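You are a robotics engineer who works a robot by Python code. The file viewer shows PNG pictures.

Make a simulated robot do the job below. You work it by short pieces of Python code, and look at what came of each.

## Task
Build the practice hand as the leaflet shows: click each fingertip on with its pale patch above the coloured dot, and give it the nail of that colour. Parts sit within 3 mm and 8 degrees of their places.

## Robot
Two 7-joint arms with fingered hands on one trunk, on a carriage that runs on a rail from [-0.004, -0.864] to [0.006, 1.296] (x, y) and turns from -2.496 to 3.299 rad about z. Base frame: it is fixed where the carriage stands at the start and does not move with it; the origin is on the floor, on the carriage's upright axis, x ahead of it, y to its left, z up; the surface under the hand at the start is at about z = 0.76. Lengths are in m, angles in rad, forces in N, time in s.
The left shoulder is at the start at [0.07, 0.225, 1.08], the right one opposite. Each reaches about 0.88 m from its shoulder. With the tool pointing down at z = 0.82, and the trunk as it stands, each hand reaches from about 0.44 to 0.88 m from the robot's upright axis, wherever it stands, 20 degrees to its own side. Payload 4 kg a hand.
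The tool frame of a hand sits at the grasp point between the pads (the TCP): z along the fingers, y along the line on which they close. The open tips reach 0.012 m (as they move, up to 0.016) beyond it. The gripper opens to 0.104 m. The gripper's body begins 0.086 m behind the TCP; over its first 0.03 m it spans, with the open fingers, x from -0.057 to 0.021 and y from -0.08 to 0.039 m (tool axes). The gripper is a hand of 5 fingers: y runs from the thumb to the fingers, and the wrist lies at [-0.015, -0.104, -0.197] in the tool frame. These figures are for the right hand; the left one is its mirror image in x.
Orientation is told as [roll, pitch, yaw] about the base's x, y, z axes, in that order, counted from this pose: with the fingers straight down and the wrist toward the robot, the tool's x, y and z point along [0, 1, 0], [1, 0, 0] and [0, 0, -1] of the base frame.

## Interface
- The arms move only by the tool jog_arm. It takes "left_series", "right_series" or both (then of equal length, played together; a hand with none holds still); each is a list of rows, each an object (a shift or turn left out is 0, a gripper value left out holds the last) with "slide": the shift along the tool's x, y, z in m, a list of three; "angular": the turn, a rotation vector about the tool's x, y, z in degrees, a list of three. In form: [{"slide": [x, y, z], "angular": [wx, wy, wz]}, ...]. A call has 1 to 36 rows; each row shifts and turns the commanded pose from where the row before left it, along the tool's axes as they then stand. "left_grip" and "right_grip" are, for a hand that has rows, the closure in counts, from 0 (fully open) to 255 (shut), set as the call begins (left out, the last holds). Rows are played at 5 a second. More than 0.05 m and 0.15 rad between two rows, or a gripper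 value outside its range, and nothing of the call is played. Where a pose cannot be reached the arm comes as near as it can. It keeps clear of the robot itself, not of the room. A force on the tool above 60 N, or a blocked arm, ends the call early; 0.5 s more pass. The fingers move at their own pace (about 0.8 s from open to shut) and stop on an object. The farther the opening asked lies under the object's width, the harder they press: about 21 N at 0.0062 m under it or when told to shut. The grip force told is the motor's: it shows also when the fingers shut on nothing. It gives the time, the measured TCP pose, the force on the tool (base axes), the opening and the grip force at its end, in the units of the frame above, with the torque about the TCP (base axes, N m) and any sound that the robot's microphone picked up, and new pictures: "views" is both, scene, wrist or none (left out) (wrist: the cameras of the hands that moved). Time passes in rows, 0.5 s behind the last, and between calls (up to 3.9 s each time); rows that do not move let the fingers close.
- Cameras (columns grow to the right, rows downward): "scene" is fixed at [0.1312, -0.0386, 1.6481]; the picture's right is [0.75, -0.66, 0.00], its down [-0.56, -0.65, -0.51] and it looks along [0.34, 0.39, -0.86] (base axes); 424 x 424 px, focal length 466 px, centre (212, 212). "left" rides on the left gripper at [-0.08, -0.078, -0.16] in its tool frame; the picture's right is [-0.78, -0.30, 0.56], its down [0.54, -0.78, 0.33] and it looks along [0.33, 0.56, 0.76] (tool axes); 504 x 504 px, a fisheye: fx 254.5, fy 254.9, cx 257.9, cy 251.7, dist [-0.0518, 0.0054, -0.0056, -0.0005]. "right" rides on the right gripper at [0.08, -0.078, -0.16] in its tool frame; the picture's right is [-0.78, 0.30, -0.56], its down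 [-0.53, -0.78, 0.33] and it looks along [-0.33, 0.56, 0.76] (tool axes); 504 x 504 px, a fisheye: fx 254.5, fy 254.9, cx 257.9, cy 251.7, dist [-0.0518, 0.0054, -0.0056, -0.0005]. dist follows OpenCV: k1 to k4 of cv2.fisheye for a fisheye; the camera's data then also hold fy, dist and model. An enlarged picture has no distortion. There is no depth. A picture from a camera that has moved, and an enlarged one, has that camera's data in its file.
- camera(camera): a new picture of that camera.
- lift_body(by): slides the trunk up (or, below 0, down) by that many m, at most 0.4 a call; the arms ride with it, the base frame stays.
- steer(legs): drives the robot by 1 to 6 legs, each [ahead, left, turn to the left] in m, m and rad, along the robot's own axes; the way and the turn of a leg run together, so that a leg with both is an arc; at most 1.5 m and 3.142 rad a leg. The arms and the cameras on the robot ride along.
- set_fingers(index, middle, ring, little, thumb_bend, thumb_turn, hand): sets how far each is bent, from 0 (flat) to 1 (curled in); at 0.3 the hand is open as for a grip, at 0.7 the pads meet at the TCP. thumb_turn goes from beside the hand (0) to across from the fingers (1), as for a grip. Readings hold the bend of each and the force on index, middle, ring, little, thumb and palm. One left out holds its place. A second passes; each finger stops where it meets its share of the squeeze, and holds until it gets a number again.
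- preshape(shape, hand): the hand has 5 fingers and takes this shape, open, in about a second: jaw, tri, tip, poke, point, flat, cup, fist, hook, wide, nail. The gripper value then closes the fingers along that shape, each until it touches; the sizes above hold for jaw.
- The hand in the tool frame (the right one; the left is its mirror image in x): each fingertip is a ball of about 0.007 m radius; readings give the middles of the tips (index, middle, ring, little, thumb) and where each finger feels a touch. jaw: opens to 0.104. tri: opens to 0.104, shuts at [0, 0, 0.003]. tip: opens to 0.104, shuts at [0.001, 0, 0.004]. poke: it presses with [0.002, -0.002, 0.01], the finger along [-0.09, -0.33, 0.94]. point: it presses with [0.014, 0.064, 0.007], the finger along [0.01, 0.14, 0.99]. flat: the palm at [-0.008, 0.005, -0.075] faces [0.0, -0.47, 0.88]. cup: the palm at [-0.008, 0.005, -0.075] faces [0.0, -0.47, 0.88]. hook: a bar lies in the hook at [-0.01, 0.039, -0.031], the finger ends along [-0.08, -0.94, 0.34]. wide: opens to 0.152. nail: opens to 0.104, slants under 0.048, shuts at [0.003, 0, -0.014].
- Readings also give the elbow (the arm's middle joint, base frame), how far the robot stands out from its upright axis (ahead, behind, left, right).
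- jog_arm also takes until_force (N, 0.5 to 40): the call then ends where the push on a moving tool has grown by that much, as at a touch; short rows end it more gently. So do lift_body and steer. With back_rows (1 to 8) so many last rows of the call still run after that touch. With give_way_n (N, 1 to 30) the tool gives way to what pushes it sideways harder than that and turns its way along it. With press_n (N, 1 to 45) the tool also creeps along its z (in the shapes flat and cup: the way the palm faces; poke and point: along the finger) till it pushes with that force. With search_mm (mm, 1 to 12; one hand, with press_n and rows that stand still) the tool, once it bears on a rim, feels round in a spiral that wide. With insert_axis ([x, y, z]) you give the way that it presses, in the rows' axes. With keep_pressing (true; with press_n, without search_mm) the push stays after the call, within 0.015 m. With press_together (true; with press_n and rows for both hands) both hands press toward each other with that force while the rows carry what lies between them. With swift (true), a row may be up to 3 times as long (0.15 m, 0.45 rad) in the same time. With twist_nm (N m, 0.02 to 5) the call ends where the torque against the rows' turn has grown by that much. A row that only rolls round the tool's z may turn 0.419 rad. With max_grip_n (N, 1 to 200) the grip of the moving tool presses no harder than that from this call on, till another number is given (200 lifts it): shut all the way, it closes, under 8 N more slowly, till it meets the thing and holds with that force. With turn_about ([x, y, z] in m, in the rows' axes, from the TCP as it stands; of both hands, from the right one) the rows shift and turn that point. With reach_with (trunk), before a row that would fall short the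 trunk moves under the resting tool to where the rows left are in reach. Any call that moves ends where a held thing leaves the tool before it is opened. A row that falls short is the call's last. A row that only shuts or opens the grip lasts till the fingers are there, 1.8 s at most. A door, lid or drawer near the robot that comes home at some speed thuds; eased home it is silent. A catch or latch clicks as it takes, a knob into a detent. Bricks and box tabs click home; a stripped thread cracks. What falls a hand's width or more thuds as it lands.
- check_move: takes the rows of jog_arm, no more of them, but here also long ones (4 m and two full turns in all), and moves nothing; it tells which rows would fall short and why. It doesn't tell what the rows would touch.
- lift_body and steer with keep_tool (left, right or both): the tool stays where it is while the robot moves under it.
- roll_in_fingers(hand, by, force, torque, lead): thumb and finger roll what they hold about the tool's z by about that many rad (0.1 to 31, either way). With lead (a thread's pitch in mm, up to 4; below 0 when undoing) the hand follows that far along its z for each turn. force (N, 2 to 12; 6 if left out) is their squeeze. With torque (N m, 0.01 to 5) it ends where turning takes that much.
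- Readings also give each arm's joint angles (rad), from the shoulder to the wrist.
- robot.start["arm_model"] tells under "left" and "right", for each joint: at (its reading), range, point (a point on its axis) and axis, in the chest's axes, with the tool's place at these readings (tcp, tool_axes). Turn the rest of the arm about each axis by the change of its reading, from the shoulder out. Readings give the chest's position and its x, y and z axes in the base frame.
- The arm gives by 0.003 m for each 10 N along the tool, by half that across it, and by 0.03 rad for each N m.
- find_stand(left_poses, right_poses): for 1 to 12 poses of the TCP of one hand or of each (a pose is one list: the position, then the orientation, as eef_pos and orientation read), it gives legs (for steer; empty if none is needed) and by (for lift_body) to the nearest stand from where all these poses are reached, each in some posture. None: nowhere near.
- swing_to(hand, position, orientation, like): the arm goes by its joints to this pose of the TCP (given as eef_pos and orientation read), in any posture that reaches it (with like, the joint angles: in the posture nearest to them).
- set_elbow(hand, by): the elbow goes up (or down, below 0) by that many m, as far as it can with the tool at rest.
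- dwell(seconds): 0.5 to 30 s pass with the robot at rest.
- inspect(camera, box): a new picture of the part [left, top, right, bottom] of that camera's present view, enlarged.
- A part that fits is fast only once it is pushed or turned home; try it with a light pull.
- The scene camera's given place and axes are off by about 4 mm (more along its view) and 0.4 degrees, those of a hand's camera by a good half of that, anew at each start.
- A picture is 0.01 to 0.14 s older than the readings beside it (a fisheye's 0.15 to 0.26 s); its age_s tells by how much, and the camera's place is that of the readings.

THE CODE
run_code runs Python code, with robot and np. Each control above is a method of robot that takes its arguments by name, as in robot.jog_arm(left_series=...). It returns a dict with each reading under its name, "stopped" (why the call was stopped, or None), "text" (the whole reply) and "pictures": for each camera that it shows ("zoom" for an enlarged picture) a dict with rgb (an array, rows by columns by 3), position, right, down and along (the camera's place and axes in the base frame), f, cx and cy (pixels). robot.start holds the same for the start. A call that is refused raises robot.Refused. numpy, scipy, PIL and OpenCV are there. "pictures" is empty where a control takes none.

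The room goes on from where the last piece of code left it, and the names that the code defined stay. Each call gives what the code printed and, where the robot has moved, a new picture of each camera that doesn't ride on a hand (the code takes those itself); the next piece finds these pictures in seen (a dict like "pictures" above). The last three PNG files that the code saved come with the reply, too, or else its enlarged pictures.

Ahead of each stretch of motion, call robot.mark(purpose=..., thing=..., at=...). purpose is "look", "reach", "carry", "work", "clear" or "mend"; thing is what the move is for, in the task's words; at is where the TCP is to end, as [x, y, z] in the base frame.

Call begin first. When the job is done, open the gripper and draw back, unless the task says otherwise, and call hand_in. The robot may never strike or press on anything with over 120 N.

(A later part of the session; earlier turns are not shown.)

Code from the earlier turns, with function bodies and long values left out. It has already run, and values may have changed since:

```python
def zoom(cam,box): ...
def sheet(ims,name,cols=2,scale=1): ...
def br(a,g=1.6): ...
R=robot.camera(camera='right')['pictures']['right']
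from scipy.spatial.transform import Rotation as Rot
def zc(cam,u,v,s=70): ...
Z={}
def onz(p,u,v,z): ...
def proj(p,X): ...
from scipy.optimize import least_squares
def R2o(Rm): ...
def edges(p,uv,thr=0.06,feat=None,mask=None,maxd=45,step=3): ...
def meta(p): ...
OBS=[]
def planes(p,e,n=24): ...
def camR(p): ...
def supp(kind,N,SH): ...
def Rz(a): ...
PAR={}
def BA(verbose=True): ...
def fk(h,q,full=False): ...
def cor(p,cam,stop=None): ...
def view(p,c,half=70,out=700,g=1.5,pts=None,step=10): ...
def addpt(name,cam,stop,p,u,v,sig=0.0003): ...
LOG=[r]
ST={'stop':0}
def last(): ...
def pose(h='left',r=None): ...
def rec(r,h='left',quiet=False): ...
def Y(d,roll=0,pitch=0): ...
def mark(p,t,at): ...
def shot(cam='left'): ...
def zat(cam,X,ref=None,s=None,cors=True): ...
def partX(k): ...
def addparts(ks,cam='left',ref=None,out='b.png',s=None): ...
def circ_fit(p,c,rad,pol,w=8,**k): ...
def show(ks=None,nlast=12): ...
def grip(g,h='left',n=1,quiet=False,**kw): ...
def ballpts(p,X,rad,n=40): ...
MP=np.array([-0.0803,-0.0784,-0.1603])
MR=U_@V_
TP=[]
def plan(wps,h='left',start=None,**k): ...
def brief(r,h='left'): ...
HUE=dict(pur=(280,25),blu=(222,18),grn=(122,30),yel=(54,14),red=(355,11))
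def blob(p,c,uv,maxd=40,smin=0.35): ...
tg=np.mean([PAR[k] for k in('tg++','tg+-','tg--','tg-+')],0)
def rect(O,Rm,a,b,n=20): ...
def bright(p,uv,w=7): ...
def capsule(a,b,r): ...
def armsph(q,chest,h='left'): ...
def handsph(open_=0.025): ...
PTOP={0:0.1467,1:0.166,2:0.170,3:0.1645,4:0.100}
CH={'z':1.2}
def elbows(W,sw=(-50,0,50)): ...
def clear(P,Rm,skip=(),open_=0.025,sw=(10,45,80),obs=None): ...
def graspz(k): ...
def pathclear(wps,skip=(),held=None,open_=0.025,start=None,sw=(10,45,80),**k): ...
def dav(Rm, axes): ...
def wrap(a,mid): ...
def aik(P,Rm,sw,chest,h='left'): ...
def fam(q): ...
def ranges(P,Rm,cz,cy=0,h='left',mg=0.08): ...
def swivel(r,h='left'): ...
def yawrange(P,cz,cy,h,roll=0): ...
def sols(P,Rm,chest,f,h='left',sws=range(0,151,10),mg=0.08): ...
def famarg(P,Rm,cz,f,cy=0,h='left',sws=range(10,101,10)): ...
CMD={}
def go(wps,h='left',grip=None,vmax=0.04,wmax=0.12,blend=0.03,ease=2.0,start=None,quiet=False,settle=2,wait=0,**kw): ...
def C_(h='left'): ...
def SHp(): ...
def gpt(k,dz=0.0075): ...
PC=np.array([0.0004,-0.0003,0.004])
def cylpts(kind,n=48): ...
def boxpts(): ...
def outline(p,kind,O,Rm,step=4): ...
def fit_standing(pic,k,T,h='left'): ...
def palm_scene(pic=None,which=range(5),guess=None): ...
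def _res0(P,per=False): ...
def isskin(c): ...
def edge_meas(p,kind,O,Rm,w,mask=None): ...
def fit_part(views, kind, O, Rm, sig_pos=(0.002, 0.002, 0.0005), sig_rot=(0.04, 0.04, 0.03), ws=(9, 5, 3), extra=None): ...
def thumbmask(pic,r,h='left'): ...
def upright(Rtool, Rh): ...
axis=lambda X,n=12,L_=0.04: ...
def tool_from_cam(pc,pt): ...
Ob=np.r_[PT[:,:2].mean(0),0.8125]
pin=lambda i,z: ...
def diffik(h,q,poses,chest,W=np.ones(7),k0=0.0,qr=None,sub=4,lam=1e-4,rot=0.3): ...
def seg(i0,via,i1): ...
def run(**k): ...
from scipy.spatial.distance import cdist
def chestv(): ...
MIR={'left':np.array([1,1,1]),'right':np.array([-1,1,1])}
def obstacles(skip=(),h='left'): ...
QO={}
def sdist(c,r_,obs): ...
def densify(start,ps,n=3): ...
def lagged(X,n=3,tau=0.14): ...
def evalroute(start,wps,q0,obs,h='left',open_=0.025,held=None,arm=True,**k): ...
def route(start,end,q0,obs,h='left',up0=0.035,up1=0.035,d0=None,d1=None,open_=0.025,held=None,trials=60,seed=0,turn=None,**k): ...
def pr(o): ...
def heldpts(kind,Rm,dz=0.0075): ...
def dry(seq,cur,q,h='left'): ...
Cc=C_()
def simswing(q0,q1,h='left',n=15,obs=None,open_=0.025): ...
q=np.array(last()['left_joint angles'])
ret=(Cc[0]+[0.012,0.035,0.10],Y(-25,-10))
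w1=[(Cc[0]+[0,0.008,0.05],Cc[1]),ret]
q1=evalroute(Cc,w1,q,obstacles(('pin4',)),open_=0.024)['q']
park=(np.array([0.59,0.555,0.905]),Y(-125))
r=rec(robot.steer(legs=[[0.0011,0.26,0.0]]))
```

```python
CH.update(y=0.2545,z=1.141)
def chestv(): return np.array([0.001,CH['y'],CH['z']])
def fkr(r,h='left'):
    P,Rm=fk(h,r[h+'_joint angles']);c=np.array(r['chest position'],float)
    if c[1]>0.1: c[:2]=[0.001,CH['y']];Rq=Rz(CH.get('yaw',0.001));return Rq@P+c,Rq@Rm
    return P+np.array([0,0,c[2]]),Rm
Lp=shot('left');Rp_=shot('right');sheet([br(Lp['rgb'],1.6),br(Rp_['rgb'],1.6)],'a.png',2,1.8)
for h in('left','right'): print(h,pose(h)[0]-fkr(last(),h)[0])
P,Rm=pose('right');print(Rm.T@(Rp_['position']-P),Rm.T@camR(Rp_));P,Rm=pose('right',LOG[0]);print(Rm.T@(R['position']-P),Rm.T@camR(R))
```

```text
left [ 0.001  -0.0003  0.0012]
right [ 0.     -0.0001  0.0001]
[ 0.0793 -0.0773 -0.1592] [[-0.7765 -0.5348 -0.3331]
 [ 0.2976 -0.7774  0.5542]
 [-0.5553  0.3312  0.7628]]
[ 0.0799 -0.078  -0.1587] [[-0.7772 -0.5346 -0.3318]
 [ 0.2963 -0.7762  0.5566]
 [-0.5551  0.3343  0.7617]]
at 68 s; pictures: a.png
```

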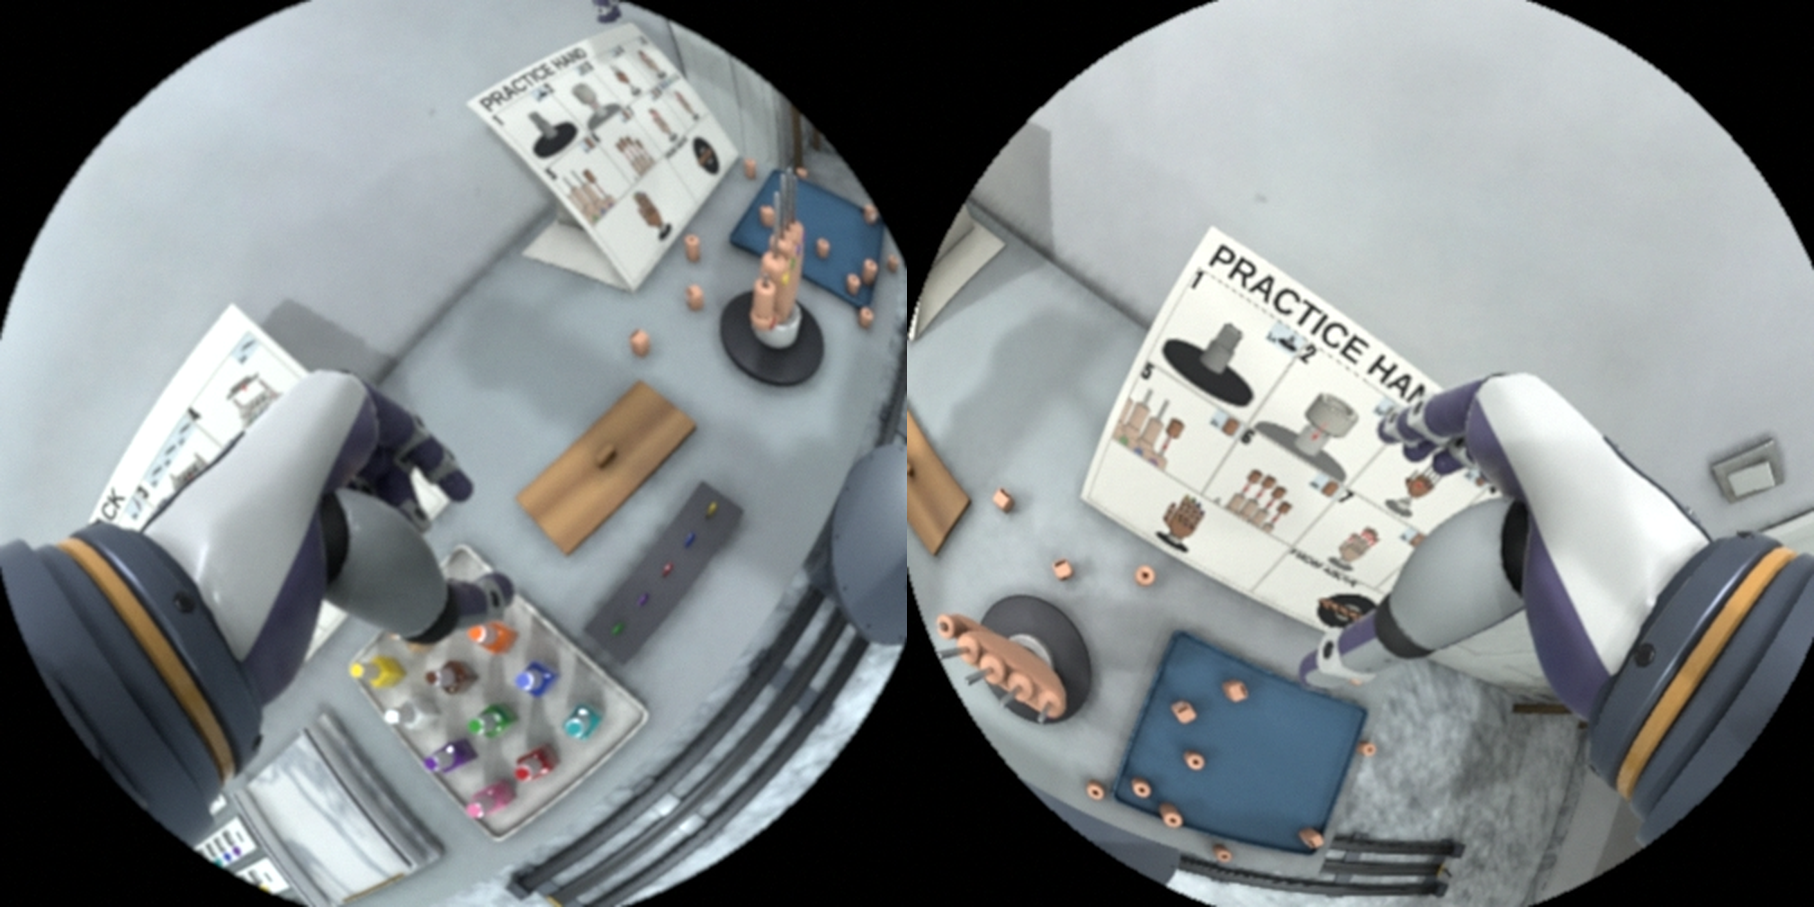

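```python
MRr=np.diag([-1,1,1])@MR@np.diag([-1,1,1]);MPr=MP*[-1,1,1];MOUNT={'left':(MP,MR),'right':(MPr,MRr)}
def toolcam(p,h='left'):
    c=PAR[h];mp,mr=MOUNT[h];Rm=mr@Rot.from_rotvec(c[3:]).as_matrix();q=dict(p);q.update(position=mp+mr@c[:3],right=Rm[:,0],down=Rm[:,1],along=Rm[:,2]);return q
def toolcamR(p): return toolcam(p,'right')
def fusedc(r,p,h='left'):
    mp,mr=MOUNT[h];P1,R1=pose(h,r);P2,R2=fkr(r,h);R3=camR(p)@mr.T;Rm=Rot.from_matrix([R1,R2,R3]).mean().as_matrix();P3=p['position']-Rm@mp
    return 0.4*P1+0.25*P2+0.35*P3,Rm
def wcam(p,T,h='left'):
    q=toolcam(p,h);P,Rm=T;q.update(position=P+Rm@q['position'],right=Rm@q['right'],down=Rm@q['down'],along=Rm@q['along']);return q
ims=addparts(['T1','T2','L1','T3','T4','S3','S2','L4','S1','T5','S5'],cam='right',ref=Rp_,out=None,s=70)
ims+=addparts(['T1','T2','L1'],cam='left',ref=Lp,out=None,s=70);sheet(ims,'b.png',5,0.8)
stV=ST['stop'];Z['nv1']=zc('left',383,300,84);Z['nv2']=zc('left',352,340,84)
TPR=[];Z['rf1']=zoom('right',[228,215,318,305]);Z['rf2']=zoom('right',[195,325,285,415]);ft=last()['right_fingertips']
sheet([view(Z['nv1'],(252,252),252,800,step=20),view(Z['nv2'],(252,252),252,800,step=20)]+[view(Z[k],(252,252),252,800,g=2,step=20,pts=[(ballpts(toolcam(Z[k],'right'),np.array(t),0.007),'lime') for t in ft]) for k in('rf1','rf2')],'a.png')
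```

```text
at 68 s; pictures: b.png, a.png
```

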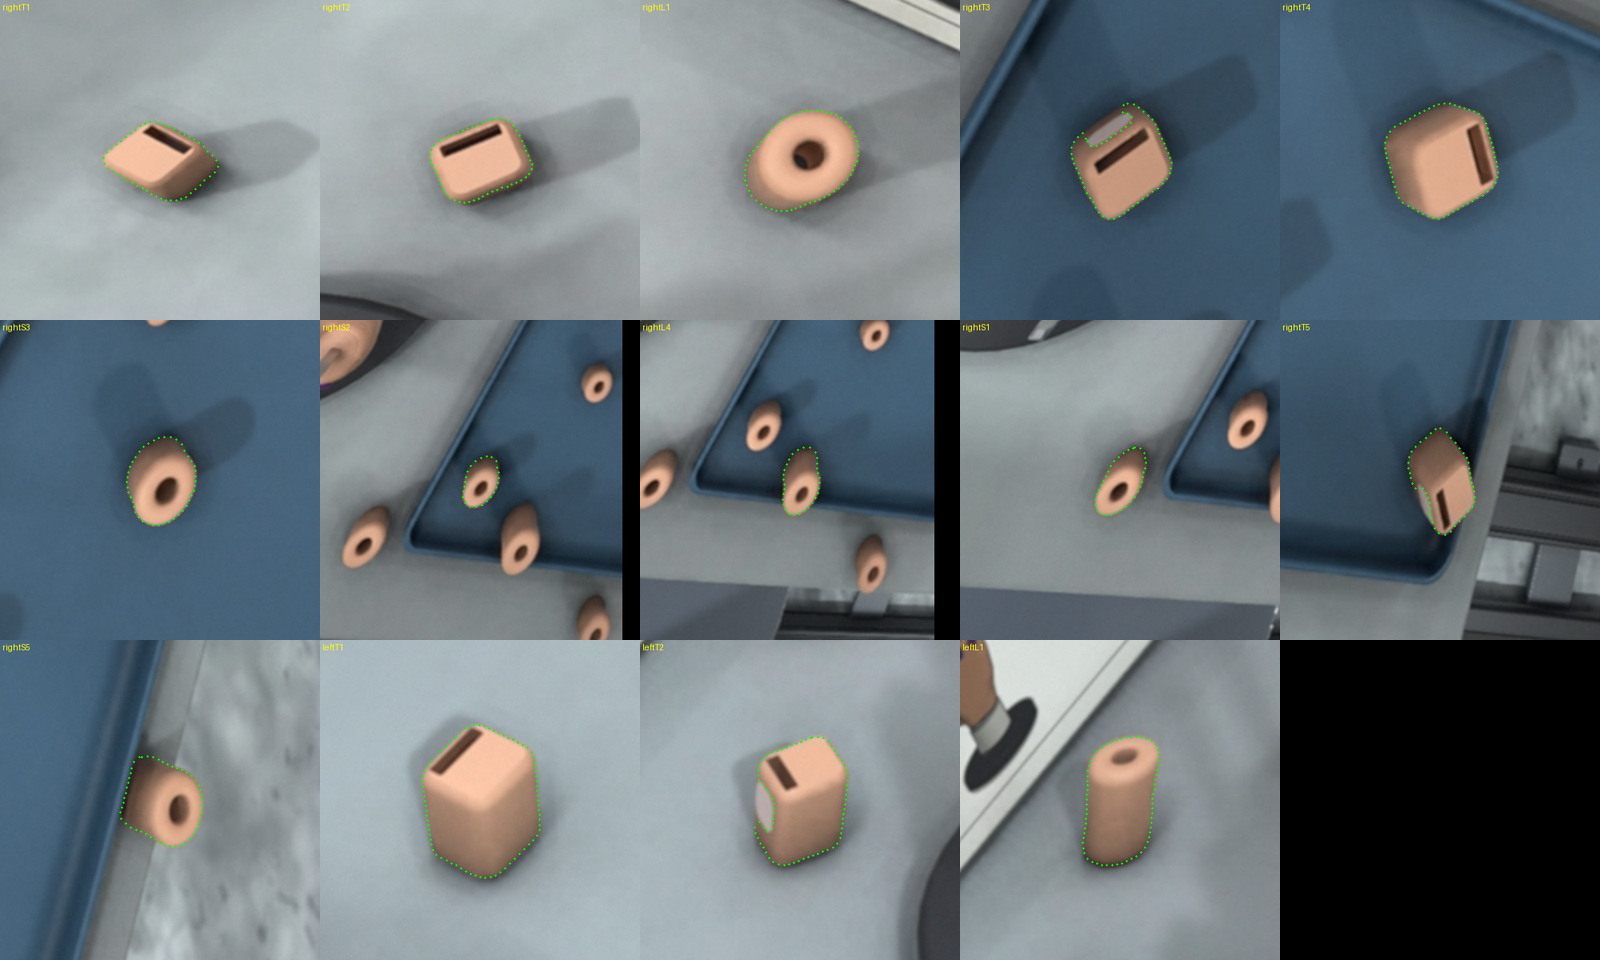

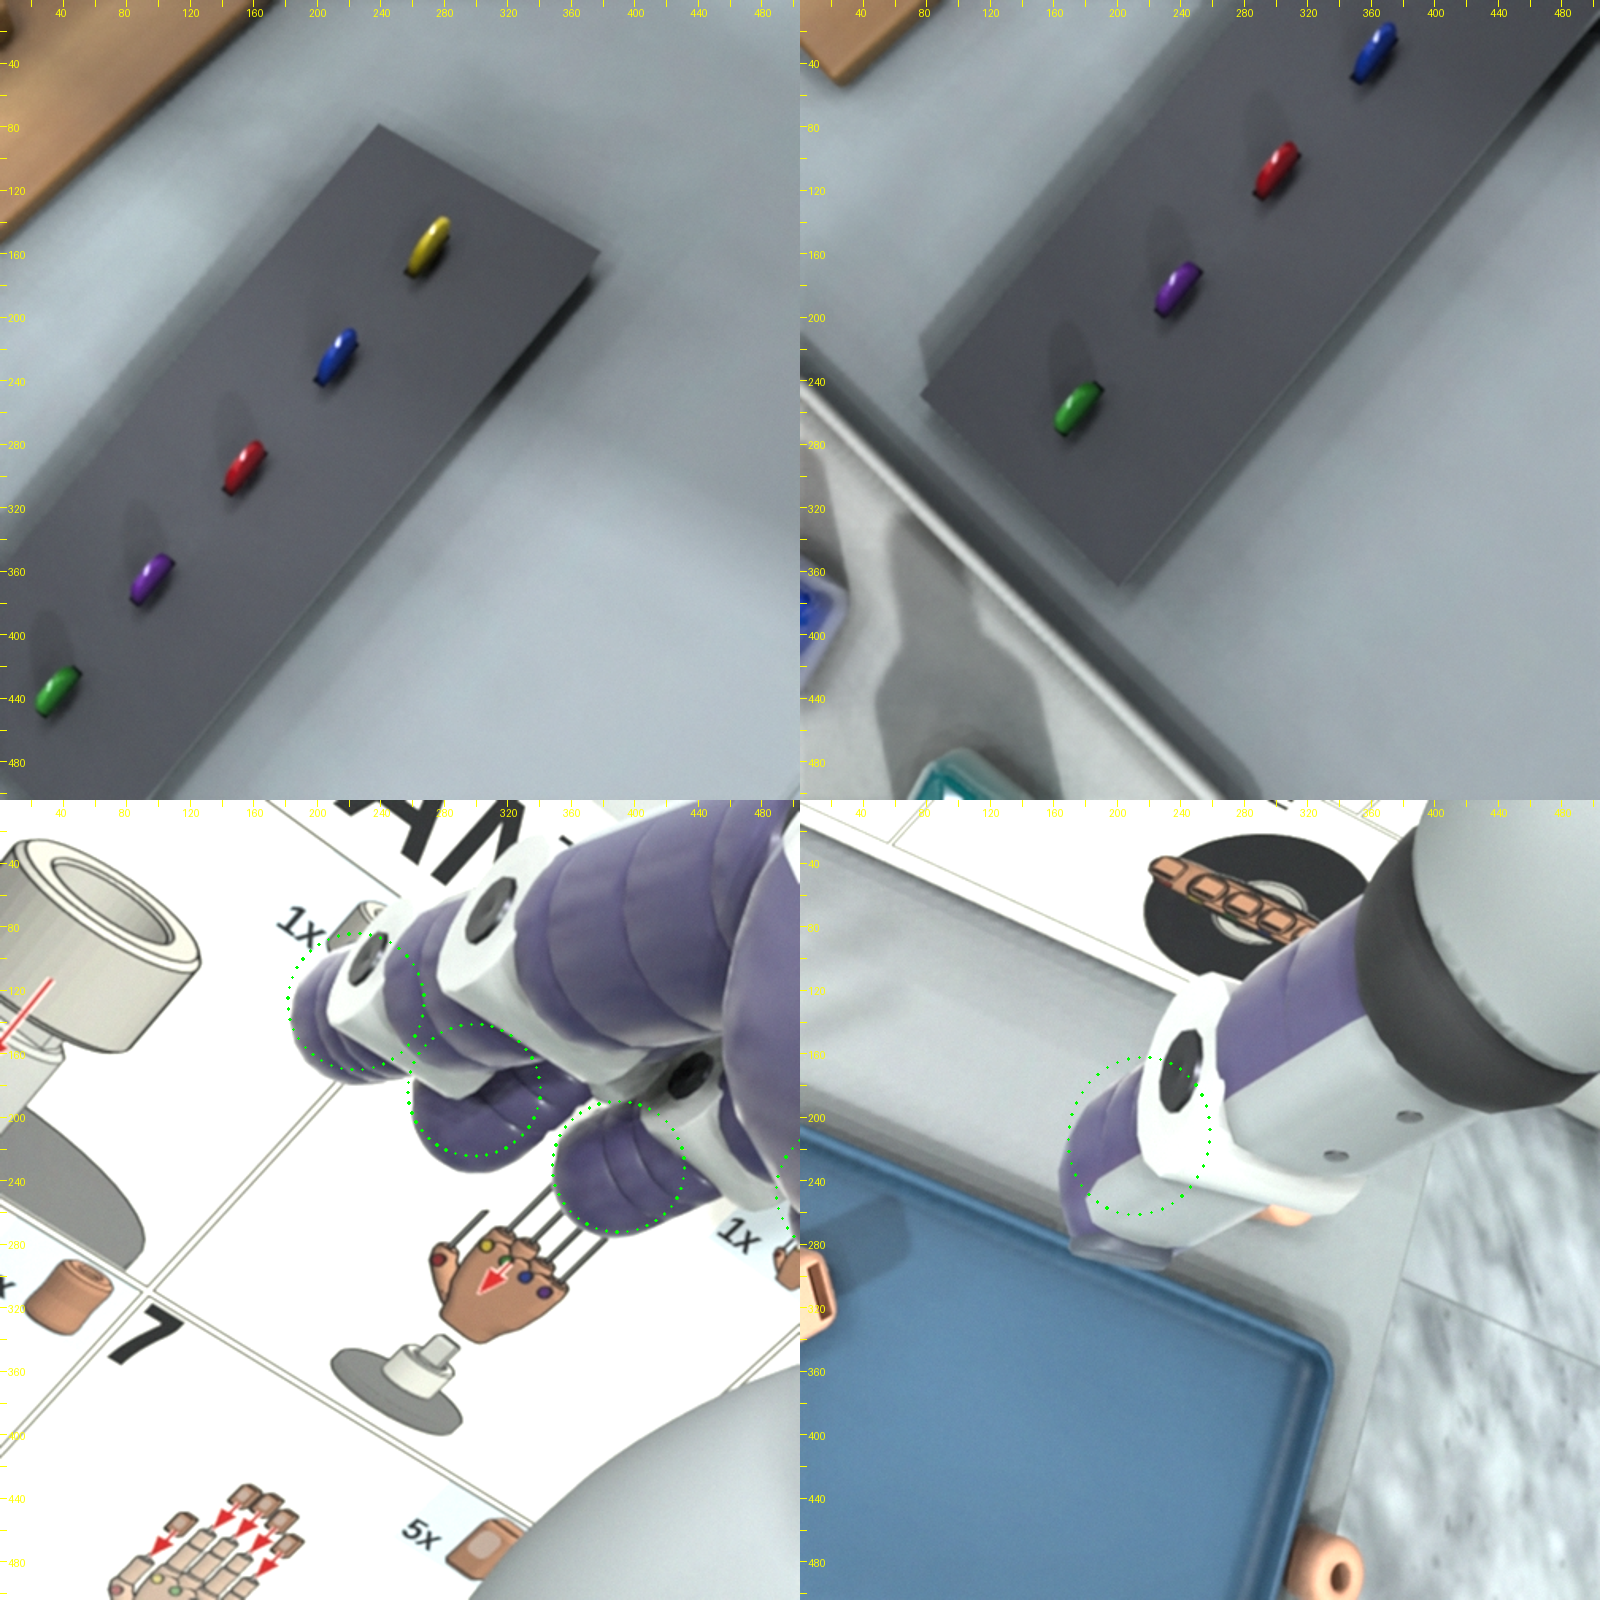

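```python
OBS[:]=[o for o in OBS if not(o['name']=='S5' and o['cam']=='right')]
TPH={'left':TP,'right':[]}
def addtool(X,p,u,v,sig=0.0006,h='left'):
    d=np.array([(u-p['cx'])/p['f'],(v-p['cy'])/p['f'],1.]);TPH[h].append((np.array(X),d/np.linalg.norm(d),sig))
for i,k,dd,sg in((0,'rf1',(1,8),.0006),(1,'rf1',(1,9),.0008),(2,'rf1',(0,2),.001),(4,'rf2',(-2,9),.001)): addtool(ft[i],Z[k],*(proj(toolcam(Z[k],'right'),np.array(ft[i]))+dd),sg,'right')
def resid(P,per=False):
    if per: return _res0(P,True)
    out=[_res0(P)]
    for h in TPH:
        c=P[h];mp,mr=MOUNT[h];Rm=mr@Rot.from_rotvec(c[3:]).as_matrix();C=mp+mr@c[:3]
        for X,d,s in TPH[h]:
            d=Rm@d;v=X-C;out.append((v-d*(v@d))/s)
    return np.concatenate(out)
sd=BA(False);show(['z','scene','left','right',('st','left',stV),('st','right',stV),'L1','L2','L4','S4','S5','T5'])
mid=(np.array([0.50,0.725,1.0]),Y(-50,-5));like=[x for x in sols(*mid,chestv(),'B-',sws=(95,))][0][1];print(like,simswing(last()['left_joint angles'],like))
mark('reach','fingertip',[0.59,0.555,0.905])
r=rec(robot.swing_to(hand='left',position=[float(x) for x in mid[0]],orientation=[float(x) for x in R2o(mid[1])],like=[float(x) for x in like]))
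CMD['left']=mid
```

```text
z [0.7601 0.0043] [0.0006 0.0002]
scene [ 0.0013  0.0002  0.0044  0.0057 -0.0079  0.0086] [0.0012 0.0011 0.0013 0.0011 0.0011 0.001 ]
left [-0.0008  0.0003 -0.0029  0.0008  0.0039 -0.0013] [0.0004 0.0004 0.0006 0.001  0.001  0.001 ]
right [-0.0025 -0.0004 -0.001   0.0022  0.0011  0.0021] [0.0006 0.0005 0.0009 0.0017 0.0019 0.0013]
('st', 'left', 30) [ 0.      0.0004  0.      0.0001 -0.0005 -0.0002] [0.0005 0.0005 0.0005 0.0009 0.001  0.0009]
('st', 'right', 30) [-0.0001  0.0009 -0.0007  0.0004 -0.0003  0.0003] [0.0005 0.0006 0.0006 0.0011 0.0011 0.001 ]
L1 [0.5899 0.3558 0.    ] [0.0005 0.0004 1.    ]
L2 [0.5919 0.0975 0.    ] [0.0006 0.0006 1.    ]
L4 [ 0.3564  0.242  -0.    ] [0.0005 0.0005 1.    ]
S4 [ 0.3194  0.1698 -0.    ] [0.0006 0.0006 1.    ]
S5 [0.5094 0.0414 0.    ] [0.0007 0.0007 1.    ]
T5 [0.3712 0.0741 2.2993] [0.0006 0.0006 0.0289]
[('left', 5, 'S1', 0.77), ('right', 30, 'T1', 0.14), ('right', 30, 'T2', 0.38), ('right', 30, 'L1', 0.24), ('right', 30, 'T3', 0.12), ('right', 30, 'T4', 0.08), ('right', 30, 'S3', 0.19), ('right', 30, 'S2', 0.31), ('right', 30, 'L4', 0.44), ('right', 30, 'S1', 0.36), ('right', 30, 'T5', 0.22), ('left', 30, 'T1', 0.1), ('left', 30, 'T2', 0.23), ('left', 30, 'L1', 0.24)]
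[ 1.732   1.4229 -1.5965  1.4456  2.1156 -1.3344 -0.8488] clear 114 polish dev 0.023 zmin 0.978 len 0.09
t 73.2 stop None pos [0.501, 0.7258, 0.9987] ori [-0.086, 0.0, -0.868] F [-0.5, -0.5, -0.4] T [0.06, -0.02, -0.02] w 0.0367 0.1
  ff [0.1, 0.0, 0.0, 0.1, 0.0, 0.0] bend [0.55, 0.93, 0.95, 0.96, 0.56, 1.0] q [1.588, 1.426, -1.429, 1.452, 2.086, -1.347, -0.831] elbow [0.1412, 0.8149, 1.145] chest 1.1414
  tips [[0.0004, 0.0262, 0.0043], [0.0092, -0.0039, -0.047], [0.0247, -0.0069, -0.0562], [0.0358, -0.009, -0.0625], [0.0005, -0.026, 0.0028]]
at 73 s; pictures: scene
```

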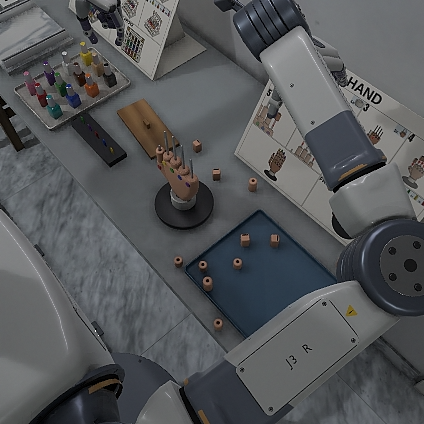

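```python
park=(np.array([0.59,0.555,0.905]),Y(-125));CMD['left']=None;CL=C_('left');o=evalroute(CL,[park],last()['left_joint angles'],obstacles(),open_=0.026);print(pr(o));QO['left']=o['q']
CR=C_('right');qr=last()['right_joint angles'];print(CR[0],np.degrees(R2o(CR[1])))
for yw,ro in((35,10),(45,0),(45,10),(40,20),(55,0)):
    Rk=Y(yw,ro);e=(gpt('L1')-Rk@PC,Rk);obs=obstacles(('L1',),'right');w,o=route(CR,e,qr,obs,'right',up0=0,trials=25);c,r_=handsph();print(yw,ro,pr(o),sdist(e[0]+(c*MIR['right'])@Rk.T,r_,(obs[0],obs[1],obs[2])),cdist([e[0]+Rk@(c[23]*MIR['right'])],[pin(0,0.96),pin(1,0.96)])-0.031)
```

```text
n 13 len 0.21 slack 82.7 hand (np.float64(104.7), 'T1', 60, 13.0) arm (np.float64(167.7), 'leaflet') qm 0.23 err 0.000 elbow [0.35 0.68 1.12] q [ 1.47  0.69 -1.49  0.9   2.1  -1.78 -1.92]
[0.6091 0.2957 1.0847] [-0.0319  0.0203 -0.0762]
35 10 n 10 len 0.30 slack 3.0 hand (np.float64(20.3), 'leaflet', 90, 10.0) arm (np.float64(112.1), 'pin0') qm 0.38 err 0.000 elbow [ 0.38 -0.03  1.02] q [ 1.19  0.22 -1.49  1.36 -2.18  0.86 -2.46] (np.float64(0.020311328719219764), 'leaflet', np.int64(90)) [[0.193  0.2015]]
45 0 n 10 len 0.30 slack 1.8 hand (np.float64(14.0), 'pin0', 24, 9.0) arm (np.float64(96.5), 'pin0') qm 0.38 err 0.000 elbow [ 0.39 -0.02  1.03] q [ 1.24  0.19 -1.55  1.36 -2.19  0.88 -2.62] (np.float64(0.012772860989571776), 'pin0', np.int64(24)) [[0.1798 0.1866]]
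45 10 n 10 len 0.30 slack 3.0 hand (np.float64(16.3), 'leaflet', 90, 10.0) arm (np.float64(128.6), 'leaflet') qm 0.23 err 0.000 elbow [ 0.38 -0.02  1.01] q [ 1.18  0.22 -1.45  1.3  -2.    0.83 -2.78] (np.float64(0.016346426998876097), 'leaflet', np.int64(90)) [[0.1943 0.2018]]
40 20 n 10 len 0.30 slack 3.0 hand (np.float64(7.3), 'leaflet', 23, 10.0) arm (np.float64(112.9), 'leaflet') qm 0.22 err 0.000 elbow [ 0.37 -0.03  1.  ] q [ 1.12  0.24 -1.37  1.26 -1.89  0.8  -2.78] (np.float64(0.007283834666118816), 'leaflet', np.int64(23)) [[0.208  0.2165]]
55 0 n 11 len 0.30 slack 3.0 hand (np.float64(22.5), 'leaflet', 90, 11.0) arm (np.float64(113.0), 'pin0') qm 0.08 err 0.000 elbow [ 0.39 -0.02  1.03] q [ 1.23  0.2  -1.52  1.31 -2.03  0.84 -2.92] (np.float64(0.022511796916689315), 'leaflet', np.int64(90)) [[0.1792 0.1852]]
at 73 s; pictures: scene
```

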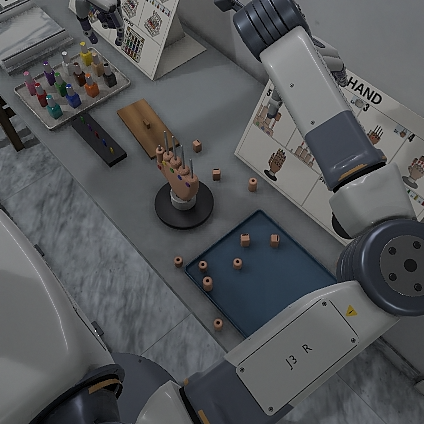

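```python
def go2(wl,wr,gl=None,gr=None,settle=2,kl={},kr={},**kw):
    a={};rows={}
    for h,w,k in(('left',wl,kl),('right',wr,kr)): rows[h]=plan(w,h,start=C_(h),**k)[0]
    n=max(len(x) for x in rows.values())+settle
    for h,g_ in(('left',gl),('right',gr)):
        a[h+'_series']=rows[h]+[{}]*(n-len(rows[h]))
        if g_ is not None: a[h+'_grip']=g_
    r=rec(robot.jog_arm(**a,**kw),'left',True);odd=r['stopped'] or any('out of reach' in k for k in r)
    for h,w in(('left',wl),('right',wr)):
        CMD[h]=None if odd else(np.array(w[-1][0],float),w[-1][1]);print(h,r[h+'_eef_pos'],np.round((pose(h)[0]-w[-1][0])*1e3,1),r[h+'_joint angles'],r[h+'_contact_force'])
    if odd: print(r['text'])
    return r
Rk=Y(50);e=(gpt('L1')-Rk@PC,Rk);mark('reach','long finger segment',e[0])
r=rec(robot.preshape(shape='tip',hand='right'),'right')
w,o=route(CR,e,qr,obstacles(('L1',),'right'),'right',up0=0,up1=0.06,trials=25);print(pr(o))
r=go2([park],w,gr=165,kr=dict(vmax=0.035,ease=3));QO.clear()
brief(r,'right')
def fit_standing(pic,k,T,h='left'):
    p=wcam(pic,T,h);X=partX(k);S=SHp();O=X-[0,0,S['h'+k[0]]/2];e=edges(pic,proj(p,X),maxd=40);N=planes(pic,e)@camR(p).T
    f=lambda x:np.r_[(N@(np.array([x[0],x[1],O[2]+x[2]])-p['position'])+supp(k[0],N@Rz(x[3]),S))/0.0003,x[2]/0.0002,(x[3]-PAR[k][2])/0.03]
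    s=least_squares(f,[X[0],X[1],0,PAR[k][2]],loss='soft_l1',x_scale=[1e-3,1e-3,1e-3,.03]);O=np.array([s.x[0],s.x[1],O[2]+s.x[2]])
    O2,R2,Es,sdv=fit_part([(p,thumbmask(pic,last(),h),0.00012)],k[0],O,Rz(s.x[3]),sig_pos=(.002,.002,.0002),sig_rot=(.002,.002,.03))
    return O2,R2,Es[0],p,O
def tcpzoom(h,X=(0,0,0.012),s=84):
    u,v=proj(toolcam(FISH[h],h),np.array(X,float));return zc(h,u,v,s)
FISH={'left':Lp,'right':Rp_}
def look_pick(k,h,dz=0.0075,name='a.png'):
    pic=tcpzoom(h);T=fusedc(last(),pic,h);O,Ro,E,p,O_=fit_standing(pic,k,T,h);Gp=O+[0,0,SHp()['h'+k[0]]-dz];gt=T[1].T@(Gp-T[0]);ft=np.array(last()[h+'_fingertips']);pt=toolcam(pic,h)
    mid=(ft[0]+ft[4])/2;print(k,'world',O,'vs map',np.round((O-partX(k))[:2]*1e3,1),'(coarse',np.round((O_-O)*1e3,1),') grasp pt in tool',gt,'tips mid',mid,'yaw',np.degrees(np.arctan2(Ro[1,0],Ro[0,0])))
    im=view(pic,(252,252),220,800,step=20,pts=[(outline(p,k[0],O,Ro),'lime'),(E[:,:2],'red')]+[(ballpts(pt,ft[i],0.007),'cyan') for i in(0,4)])
    if name: im.save(name)
    return dict(O=O,Ro=Ro,gt=gt,mid=mid,T=T,pic=pic,im=im)
LP=look_pick('L1','right')
Lp=shot('left');Z['v1']=zat('left',pin(2,0.96),Lp,s=110);p=wcam(Z['v1'],fusedc(last(),Z['v1']))
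sheet([br(Lp['rgb'],1.6),view(Z['v1'],(252,252),252,504,step=20,pts=[(proj(p,np.array([pin(i,Ob[2]+PTOP[i]) for i in range(5)])),'red')])],'b.png',2,1.8)
```

```text
t 74.0 stop None pos [0.6096, 0.2955, 1.0854] ori [-0.001, -0.001, -0.002] F [-0.2, -0.3, 0.2] T [0.01, -0.06, -0.02] w 0.0978 0.0
  ff [0.0, 0.0, 0.0, 0.1, 0.0, 0.0] bend [0.31, 0.92, 0.94, 0.92, 0.33, 0.97] q [1.702, 0.175, -1.319, 1.45, -2.093, 1.646, -1.95] elbow [0.4031, -0.0092, 1.1879] chest 1.1414
  tips [[0.0001, 0.0585, 0.0016], [-0.0086, -0.0028, -0.0452], [-0.025, -0.0073, -0.0524], [-0.0361, -0.0094, -0.0558], [0.0003, -0.0589, 0.0019]]
n 11 len 0.30 slack 1.6 hand (np.float64(22.5), 'pin0', 24, 10.0) arm (np.float64(104.9), 'pin0') qm 0.23 err 0.000 elbow [ 0.39 -0.02  1.03] q [ 1.23  0.2  -1.53  1.34 -2.12  0.86 -2.77]
left [0.5898, 0.5562, 0.9057] [-0.2  1.2  0.7] [1.494, 0.693, -1.539, 0.906, 2.14, -1.765, -1.923] [0.4, 1.5, -0.1]
right [0.5915, 0.3548, 0.7941] [ 1.1 -0.9  1.6] [1.234, 0.197, -1.529, 1.346, -2.108, 0.86, -2.772] [0.0, 0.0, 0.5]
t 77.5 stop None pos [0.5915, 0.3548, 0.7941] ori [0.0, 0.001, 0.876] F [0.0, 0.0, 0.5] T [-0.02, 0.02, 0.01] w 0.036 0.1
  ff [0.0, 0.0, 0.0, 0.0, 0.0, 0.0] bend [0.56, 0.93, 0.95, 0.96, 0.57, 1.0] q [1.234, 0.197, -1.529, 1.346, -2.108, 0.86, -2.772] elbow [0.389, -0.017, 1.0281] chest 1.1406
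  tips [[-0.0007, 0.0252, 0.0046], [-0.0099, -0.0044, -0.0469], [-0.0258, -0.0072, -0.0559], [-0.0359, -0.0083, -0.0623], [0.0001, -0.0258, 0.0033]]
   right_mean force [0.47, -0.06, 0.16]
L1 world [0.5898 0.3549 0.7603] vs map [-0.1 -0.9] (coarse [ 0.1 -0.  -0.1] ) grasp pt in tool [ 0.0001 -0.0011  0.0053] tips mid [-0.0003 -0.0003  0.004 ] yaw 0.00014916123994358047
at 78 s; pictures: scene, a.png, b.png
```

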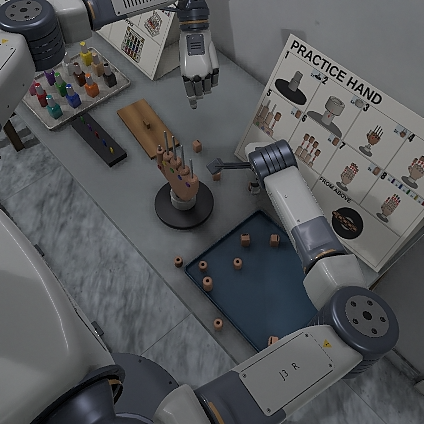

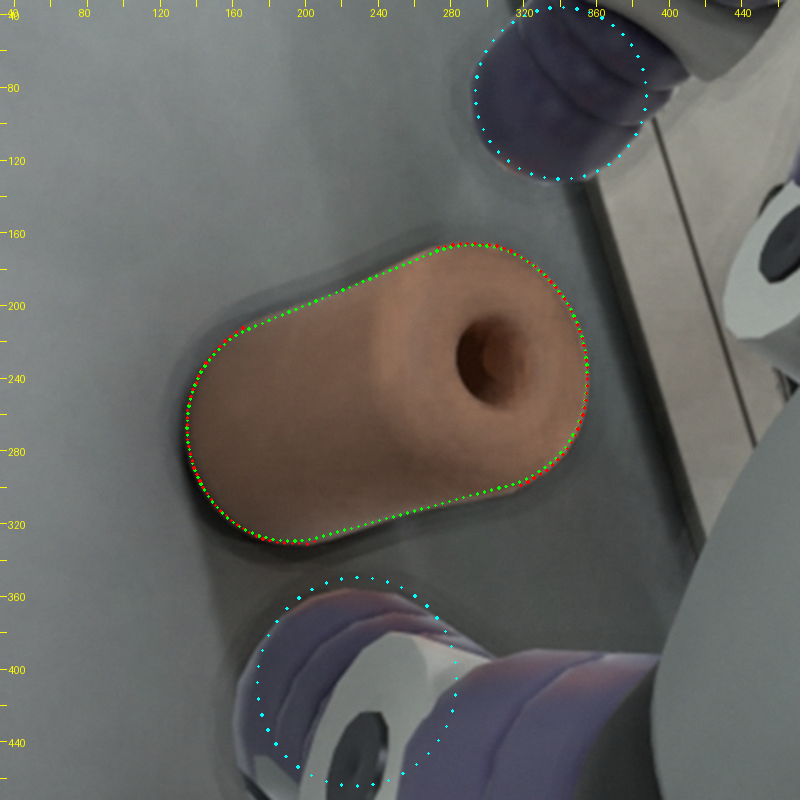

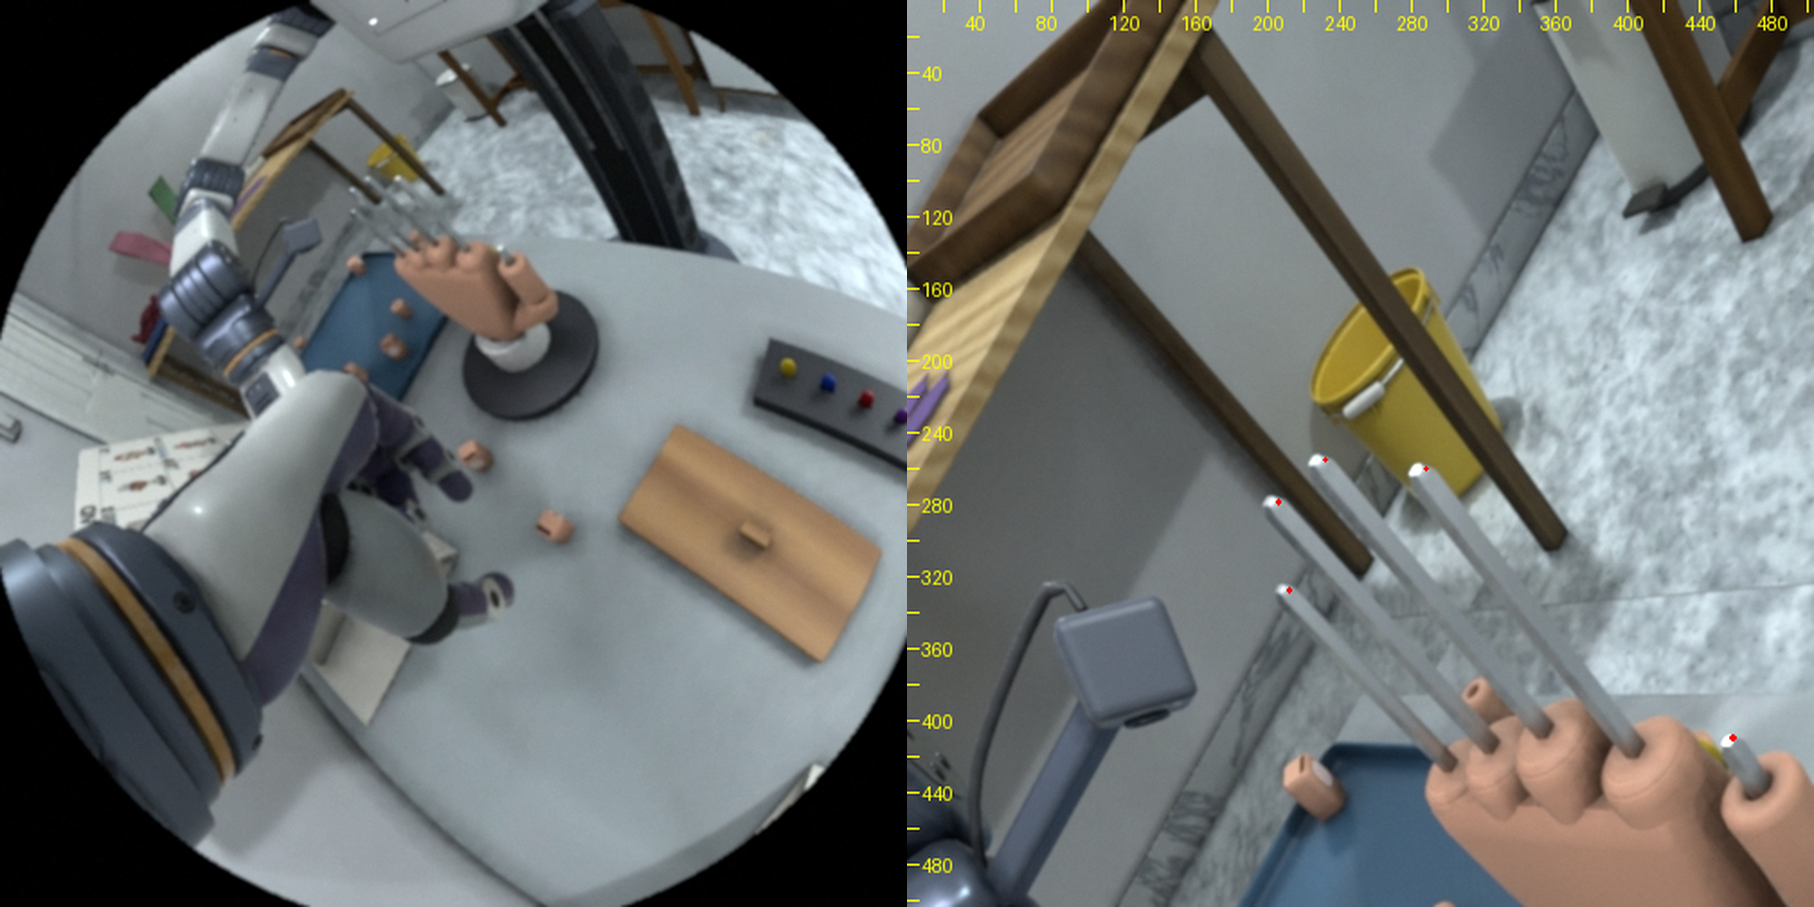

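```python
OBS.append(dict(cam='right',stop=ST['stop'],name='L1',p=LP['pic'],e=None,N=planes(LP['pic'],edges(LP['pic'],(252,252))),R=camR(LP['pic']),C=np.array(LP['pic']['position']),sig=0.0002))
stP=ST['stop'];addparts(['T1','T2'],ref=Lp,out=None)
now,pic=palm_scene();print([np.round((now[i]-pin(i,now[i][2]))[:2]*1e3,2) for i in now])
ims=[]
for i in range(5):
    X=pin(i,Ob[2]+PTOP[i]);pic=zat('left',X,Lp,s=60);p=wcam(pic,fusedc(last(),pic));uv=proj(p,X)+[-8,0]
    for w in(14,9): uv=bright(pic,uv,w)
    addpt('pt%d'%i,'left',stP,pic,*uv,0.0002);ims.append(view(pic,uv,40,400,g=1.2,pts=[(uv,'red')]))
sheet(ims,'b.png',5)
sd=BA(False);show(['z','shape','left','right',('st','left',stP),'pt0','pt1','pt2','pt3','pt4'])
r=grip(255,'right',max_grip_n=6)
def look_held(kind,h,O,Rh,name='a.png',**k):
    pic=tcpzoom(h);pt=toolcam(pic,h);O2,R2,Es,sdv=fit_part([(pt,thumbmask(pic,last(),h),0.00012)],kind,O,Rh,**k)
    im=view(pic,(252,252),220,800,step=20,pts=[(outline(pt,kind,O2,R2),'lime'),(Es[0][:,:2],'red')])
    if name: im.save(name)
    print('held',O2,'moved',np.round((O2-O)*1e3,1),'turn',np.round(np.degrees(Rot.from_matrix(R2@Rh.T).as_rotvec()),1),'sd',sdv);return O2,R2,im
T=LP['T'];Oh,Rh,_=look_held('L','right',T[1].T@(LP['O']-T[0]),T[1].T)
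```

```text
[array([ 0.54, -0.9 ]), array([ 0.58, -0.91]), array([ 0.59, -0.93]), array([ 0.42, -1.04]), array([ 0.61, -1.08])]
z [0.76   0.0042] [0.0005 0.0002]
shape [0.0091 0.0358 0.0216 0.0033 0.0089 0.027  0.0042 0.0024] [0.     0.0005 0.0006 0.0004 0.0001 0.0005 0.0002 0.0004]
left [-0.0005  0.     -0.0032  0.0002  0.0033 -0.0002] [0.0003 0.0003 0.0005 0.001  0.0009 0.0009]
right [-0.0021 -0.0005 -0.0003  0.0015 -0.0002  0.0023] [0.0005 0.0005 0.0008 0.0016 0.0018 0.0013]
('st', 'left', 33) [-0.0002  0.0003 -0.0001 -0.0002 -0.0019 -0.0001] [0.0005 0.0005 0.0004 0.001  0.0013 0.001 ]
pt0 [0.4469 0.39   0.9601] [0.0004 0.0004 0.0005]
pt1 [0.4464 0.4139 0.9792] [0.0004 0.0004 0.0005]
pt2 [0.4459 0.4378 0.9843] [0.0004 0.0004 0.0005]
pt3 [0.4454 0.4617 0.9783] [0.0004 0.0004 0.0005]
pt4 [0.4451 0.4897 0.9122] [0.0004 0.0003 0.0005]
[('left', 5, 'S1', 0.79), ('right', 33, 'L1', 0.14), ('left', 33, 'T1', 0.15), ('left', 33, 'T2', 0.15), ('left', 33, 'pt0', 0.13), ('left', 33, 'pt1', 0.07), ('left', 33, 'pt2', 0.08), ('left', 33, 'pt3', 0.23), ('left', 33, 'pt4', 0.2)]
t 79.3 stop None pos [0.5915, 0.3548, 0.7942] ori [0.001, 0.001, 0.873] F [-0.1, -0.8, 0.4] T [-0.02, -0.05, 0.04] w 0.0155 5.7
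  ff [5.0, 0.1, 0.0, 0.1, 5.1, 0.0] bend [0.64, 0.96, 0.98, 0.99, 0.65, 1.0] q [1.234, 0.197, -1.529, 1.346, -2.108, 0.86, -2.77] elbow [0.389, -0.017, 1.0281] chest 1.1406
  tips [[0.0001, 0.0148, 0.004], [-0.0088, -0.0032, -0.0519], [-0.0252, -0.0066, -0.0606], [-0.0365, -0.0075, -0.0659], [-0.0004, -0.0145, 0.0033]]
   right_mean force [-0.1, -0.17, 0.03]
   right_touch [[0.0009, 0.0098, 0.0038], None, None, None, [0.0, -0.0079, 0.0027]]
held [-0.0001 -0.0005  0.0335] moved [-0.2  0.6 -0.2] turn [-0.1  0.6 -0. ] sd [0.0004 0.0001 0.0005 0.0043 0.0065 0.03  ]
at 79 s; pictures: scene, b.png, a.png
```

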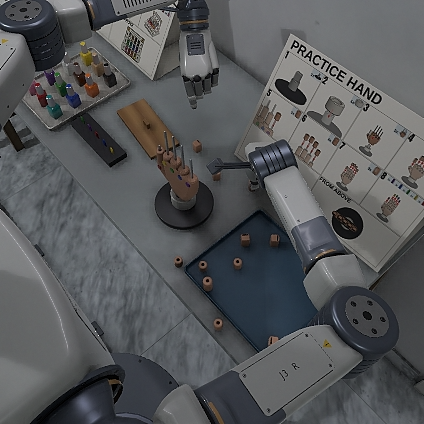

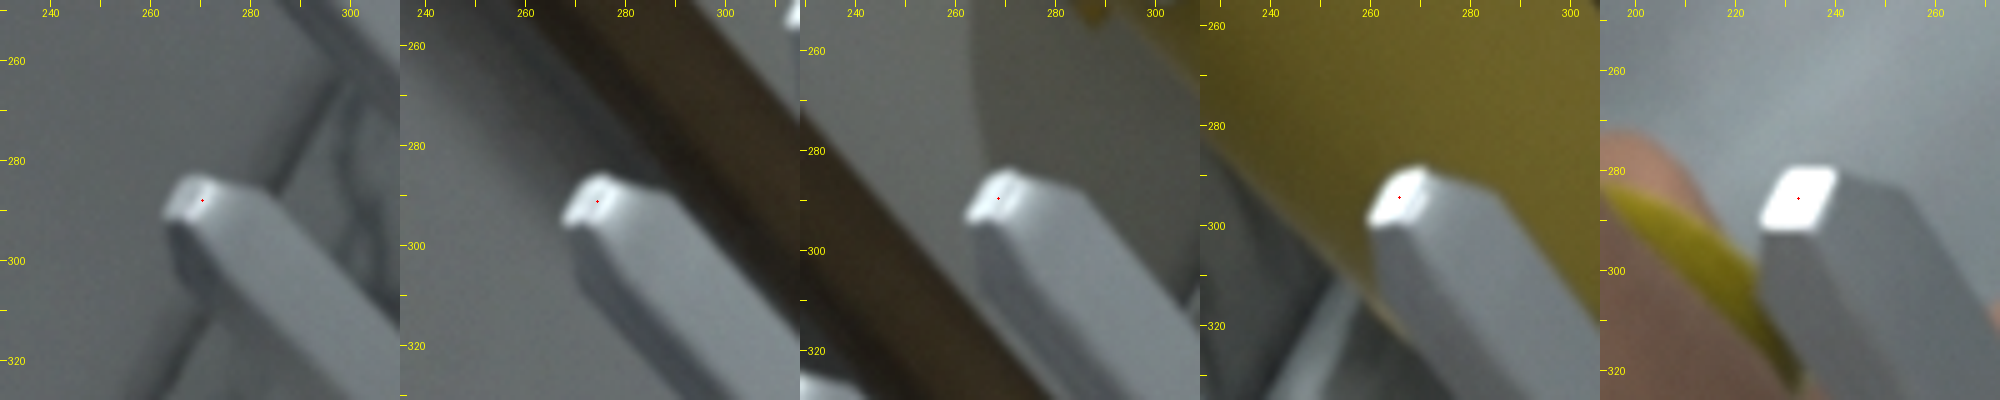

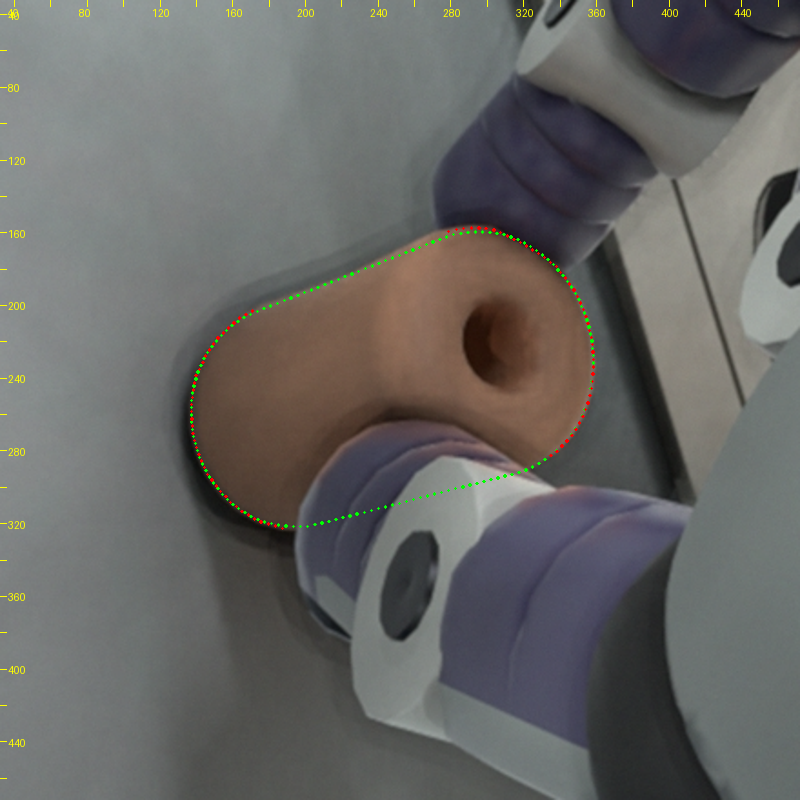

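```python
new=zat('scene',np.r_[Ob[:2],0.945],s=70);po=cor(Z['pins0'],'scene');pn=cor(new,'scene')
for i in range(5):
    X=PAR['pt%d'%i];a=bright(po,proj(po,X),7);b=bright(pn,proj(pn,X),7);print(i,np.round((onz(pn,*b,X[2])-onz(po,*a,X[2]))*1e3,2))
for c in HUE:
    X=PAR['d1'+c];a=blob(po,c,proj(po,X),15);b=blob(pn,c,proj(pn,X),15)
    if a and b: print(c,np.round((onz(pn,*b[1:3],X[2])-onz(po,*a[1:3],X[2]))*1e3,2))
pb=cor(Z['base'],'scene');nb=cor(zc('scene',184,203,70),'scene')
print(circ_fit(pb,[tg[0],tg[1],0.776],0.065,+1,w=10,a0=150,a1=330)[:2],circ_fit(nb,[tg[0],tg[1],0.776],0.065,+1,w=10,a0=150,a1=330)[:2])
```

```text
0 [ 0.51 -0.74  0.  ]
1 [ 0.43 -0.76  0.  ]
2 [ 0.5  -0.72  0.  ]
3 [ 0.57 -0.73  0.  ]
4 [ 0.53 -0.83  0.  ]
pur [ 0.56 -0.8  -0.  ]
blu [ 0.53 -0.79  0.  ]
grn [ 0.62 -0.92  0.  ]
yel [ 0.44 -0.87  0.  ]
red [ 0.52 -0.87  0.  ]
(array([0.4455, 0.4236, 0.776 ]), np.float64(0.06541325979890107)) (array([0.4454, 0.4236, 0.776 ]), np.float64(0.06539620299363288))
at 79 s; pictures: 474_zoom.png, 475_zoom.png
```

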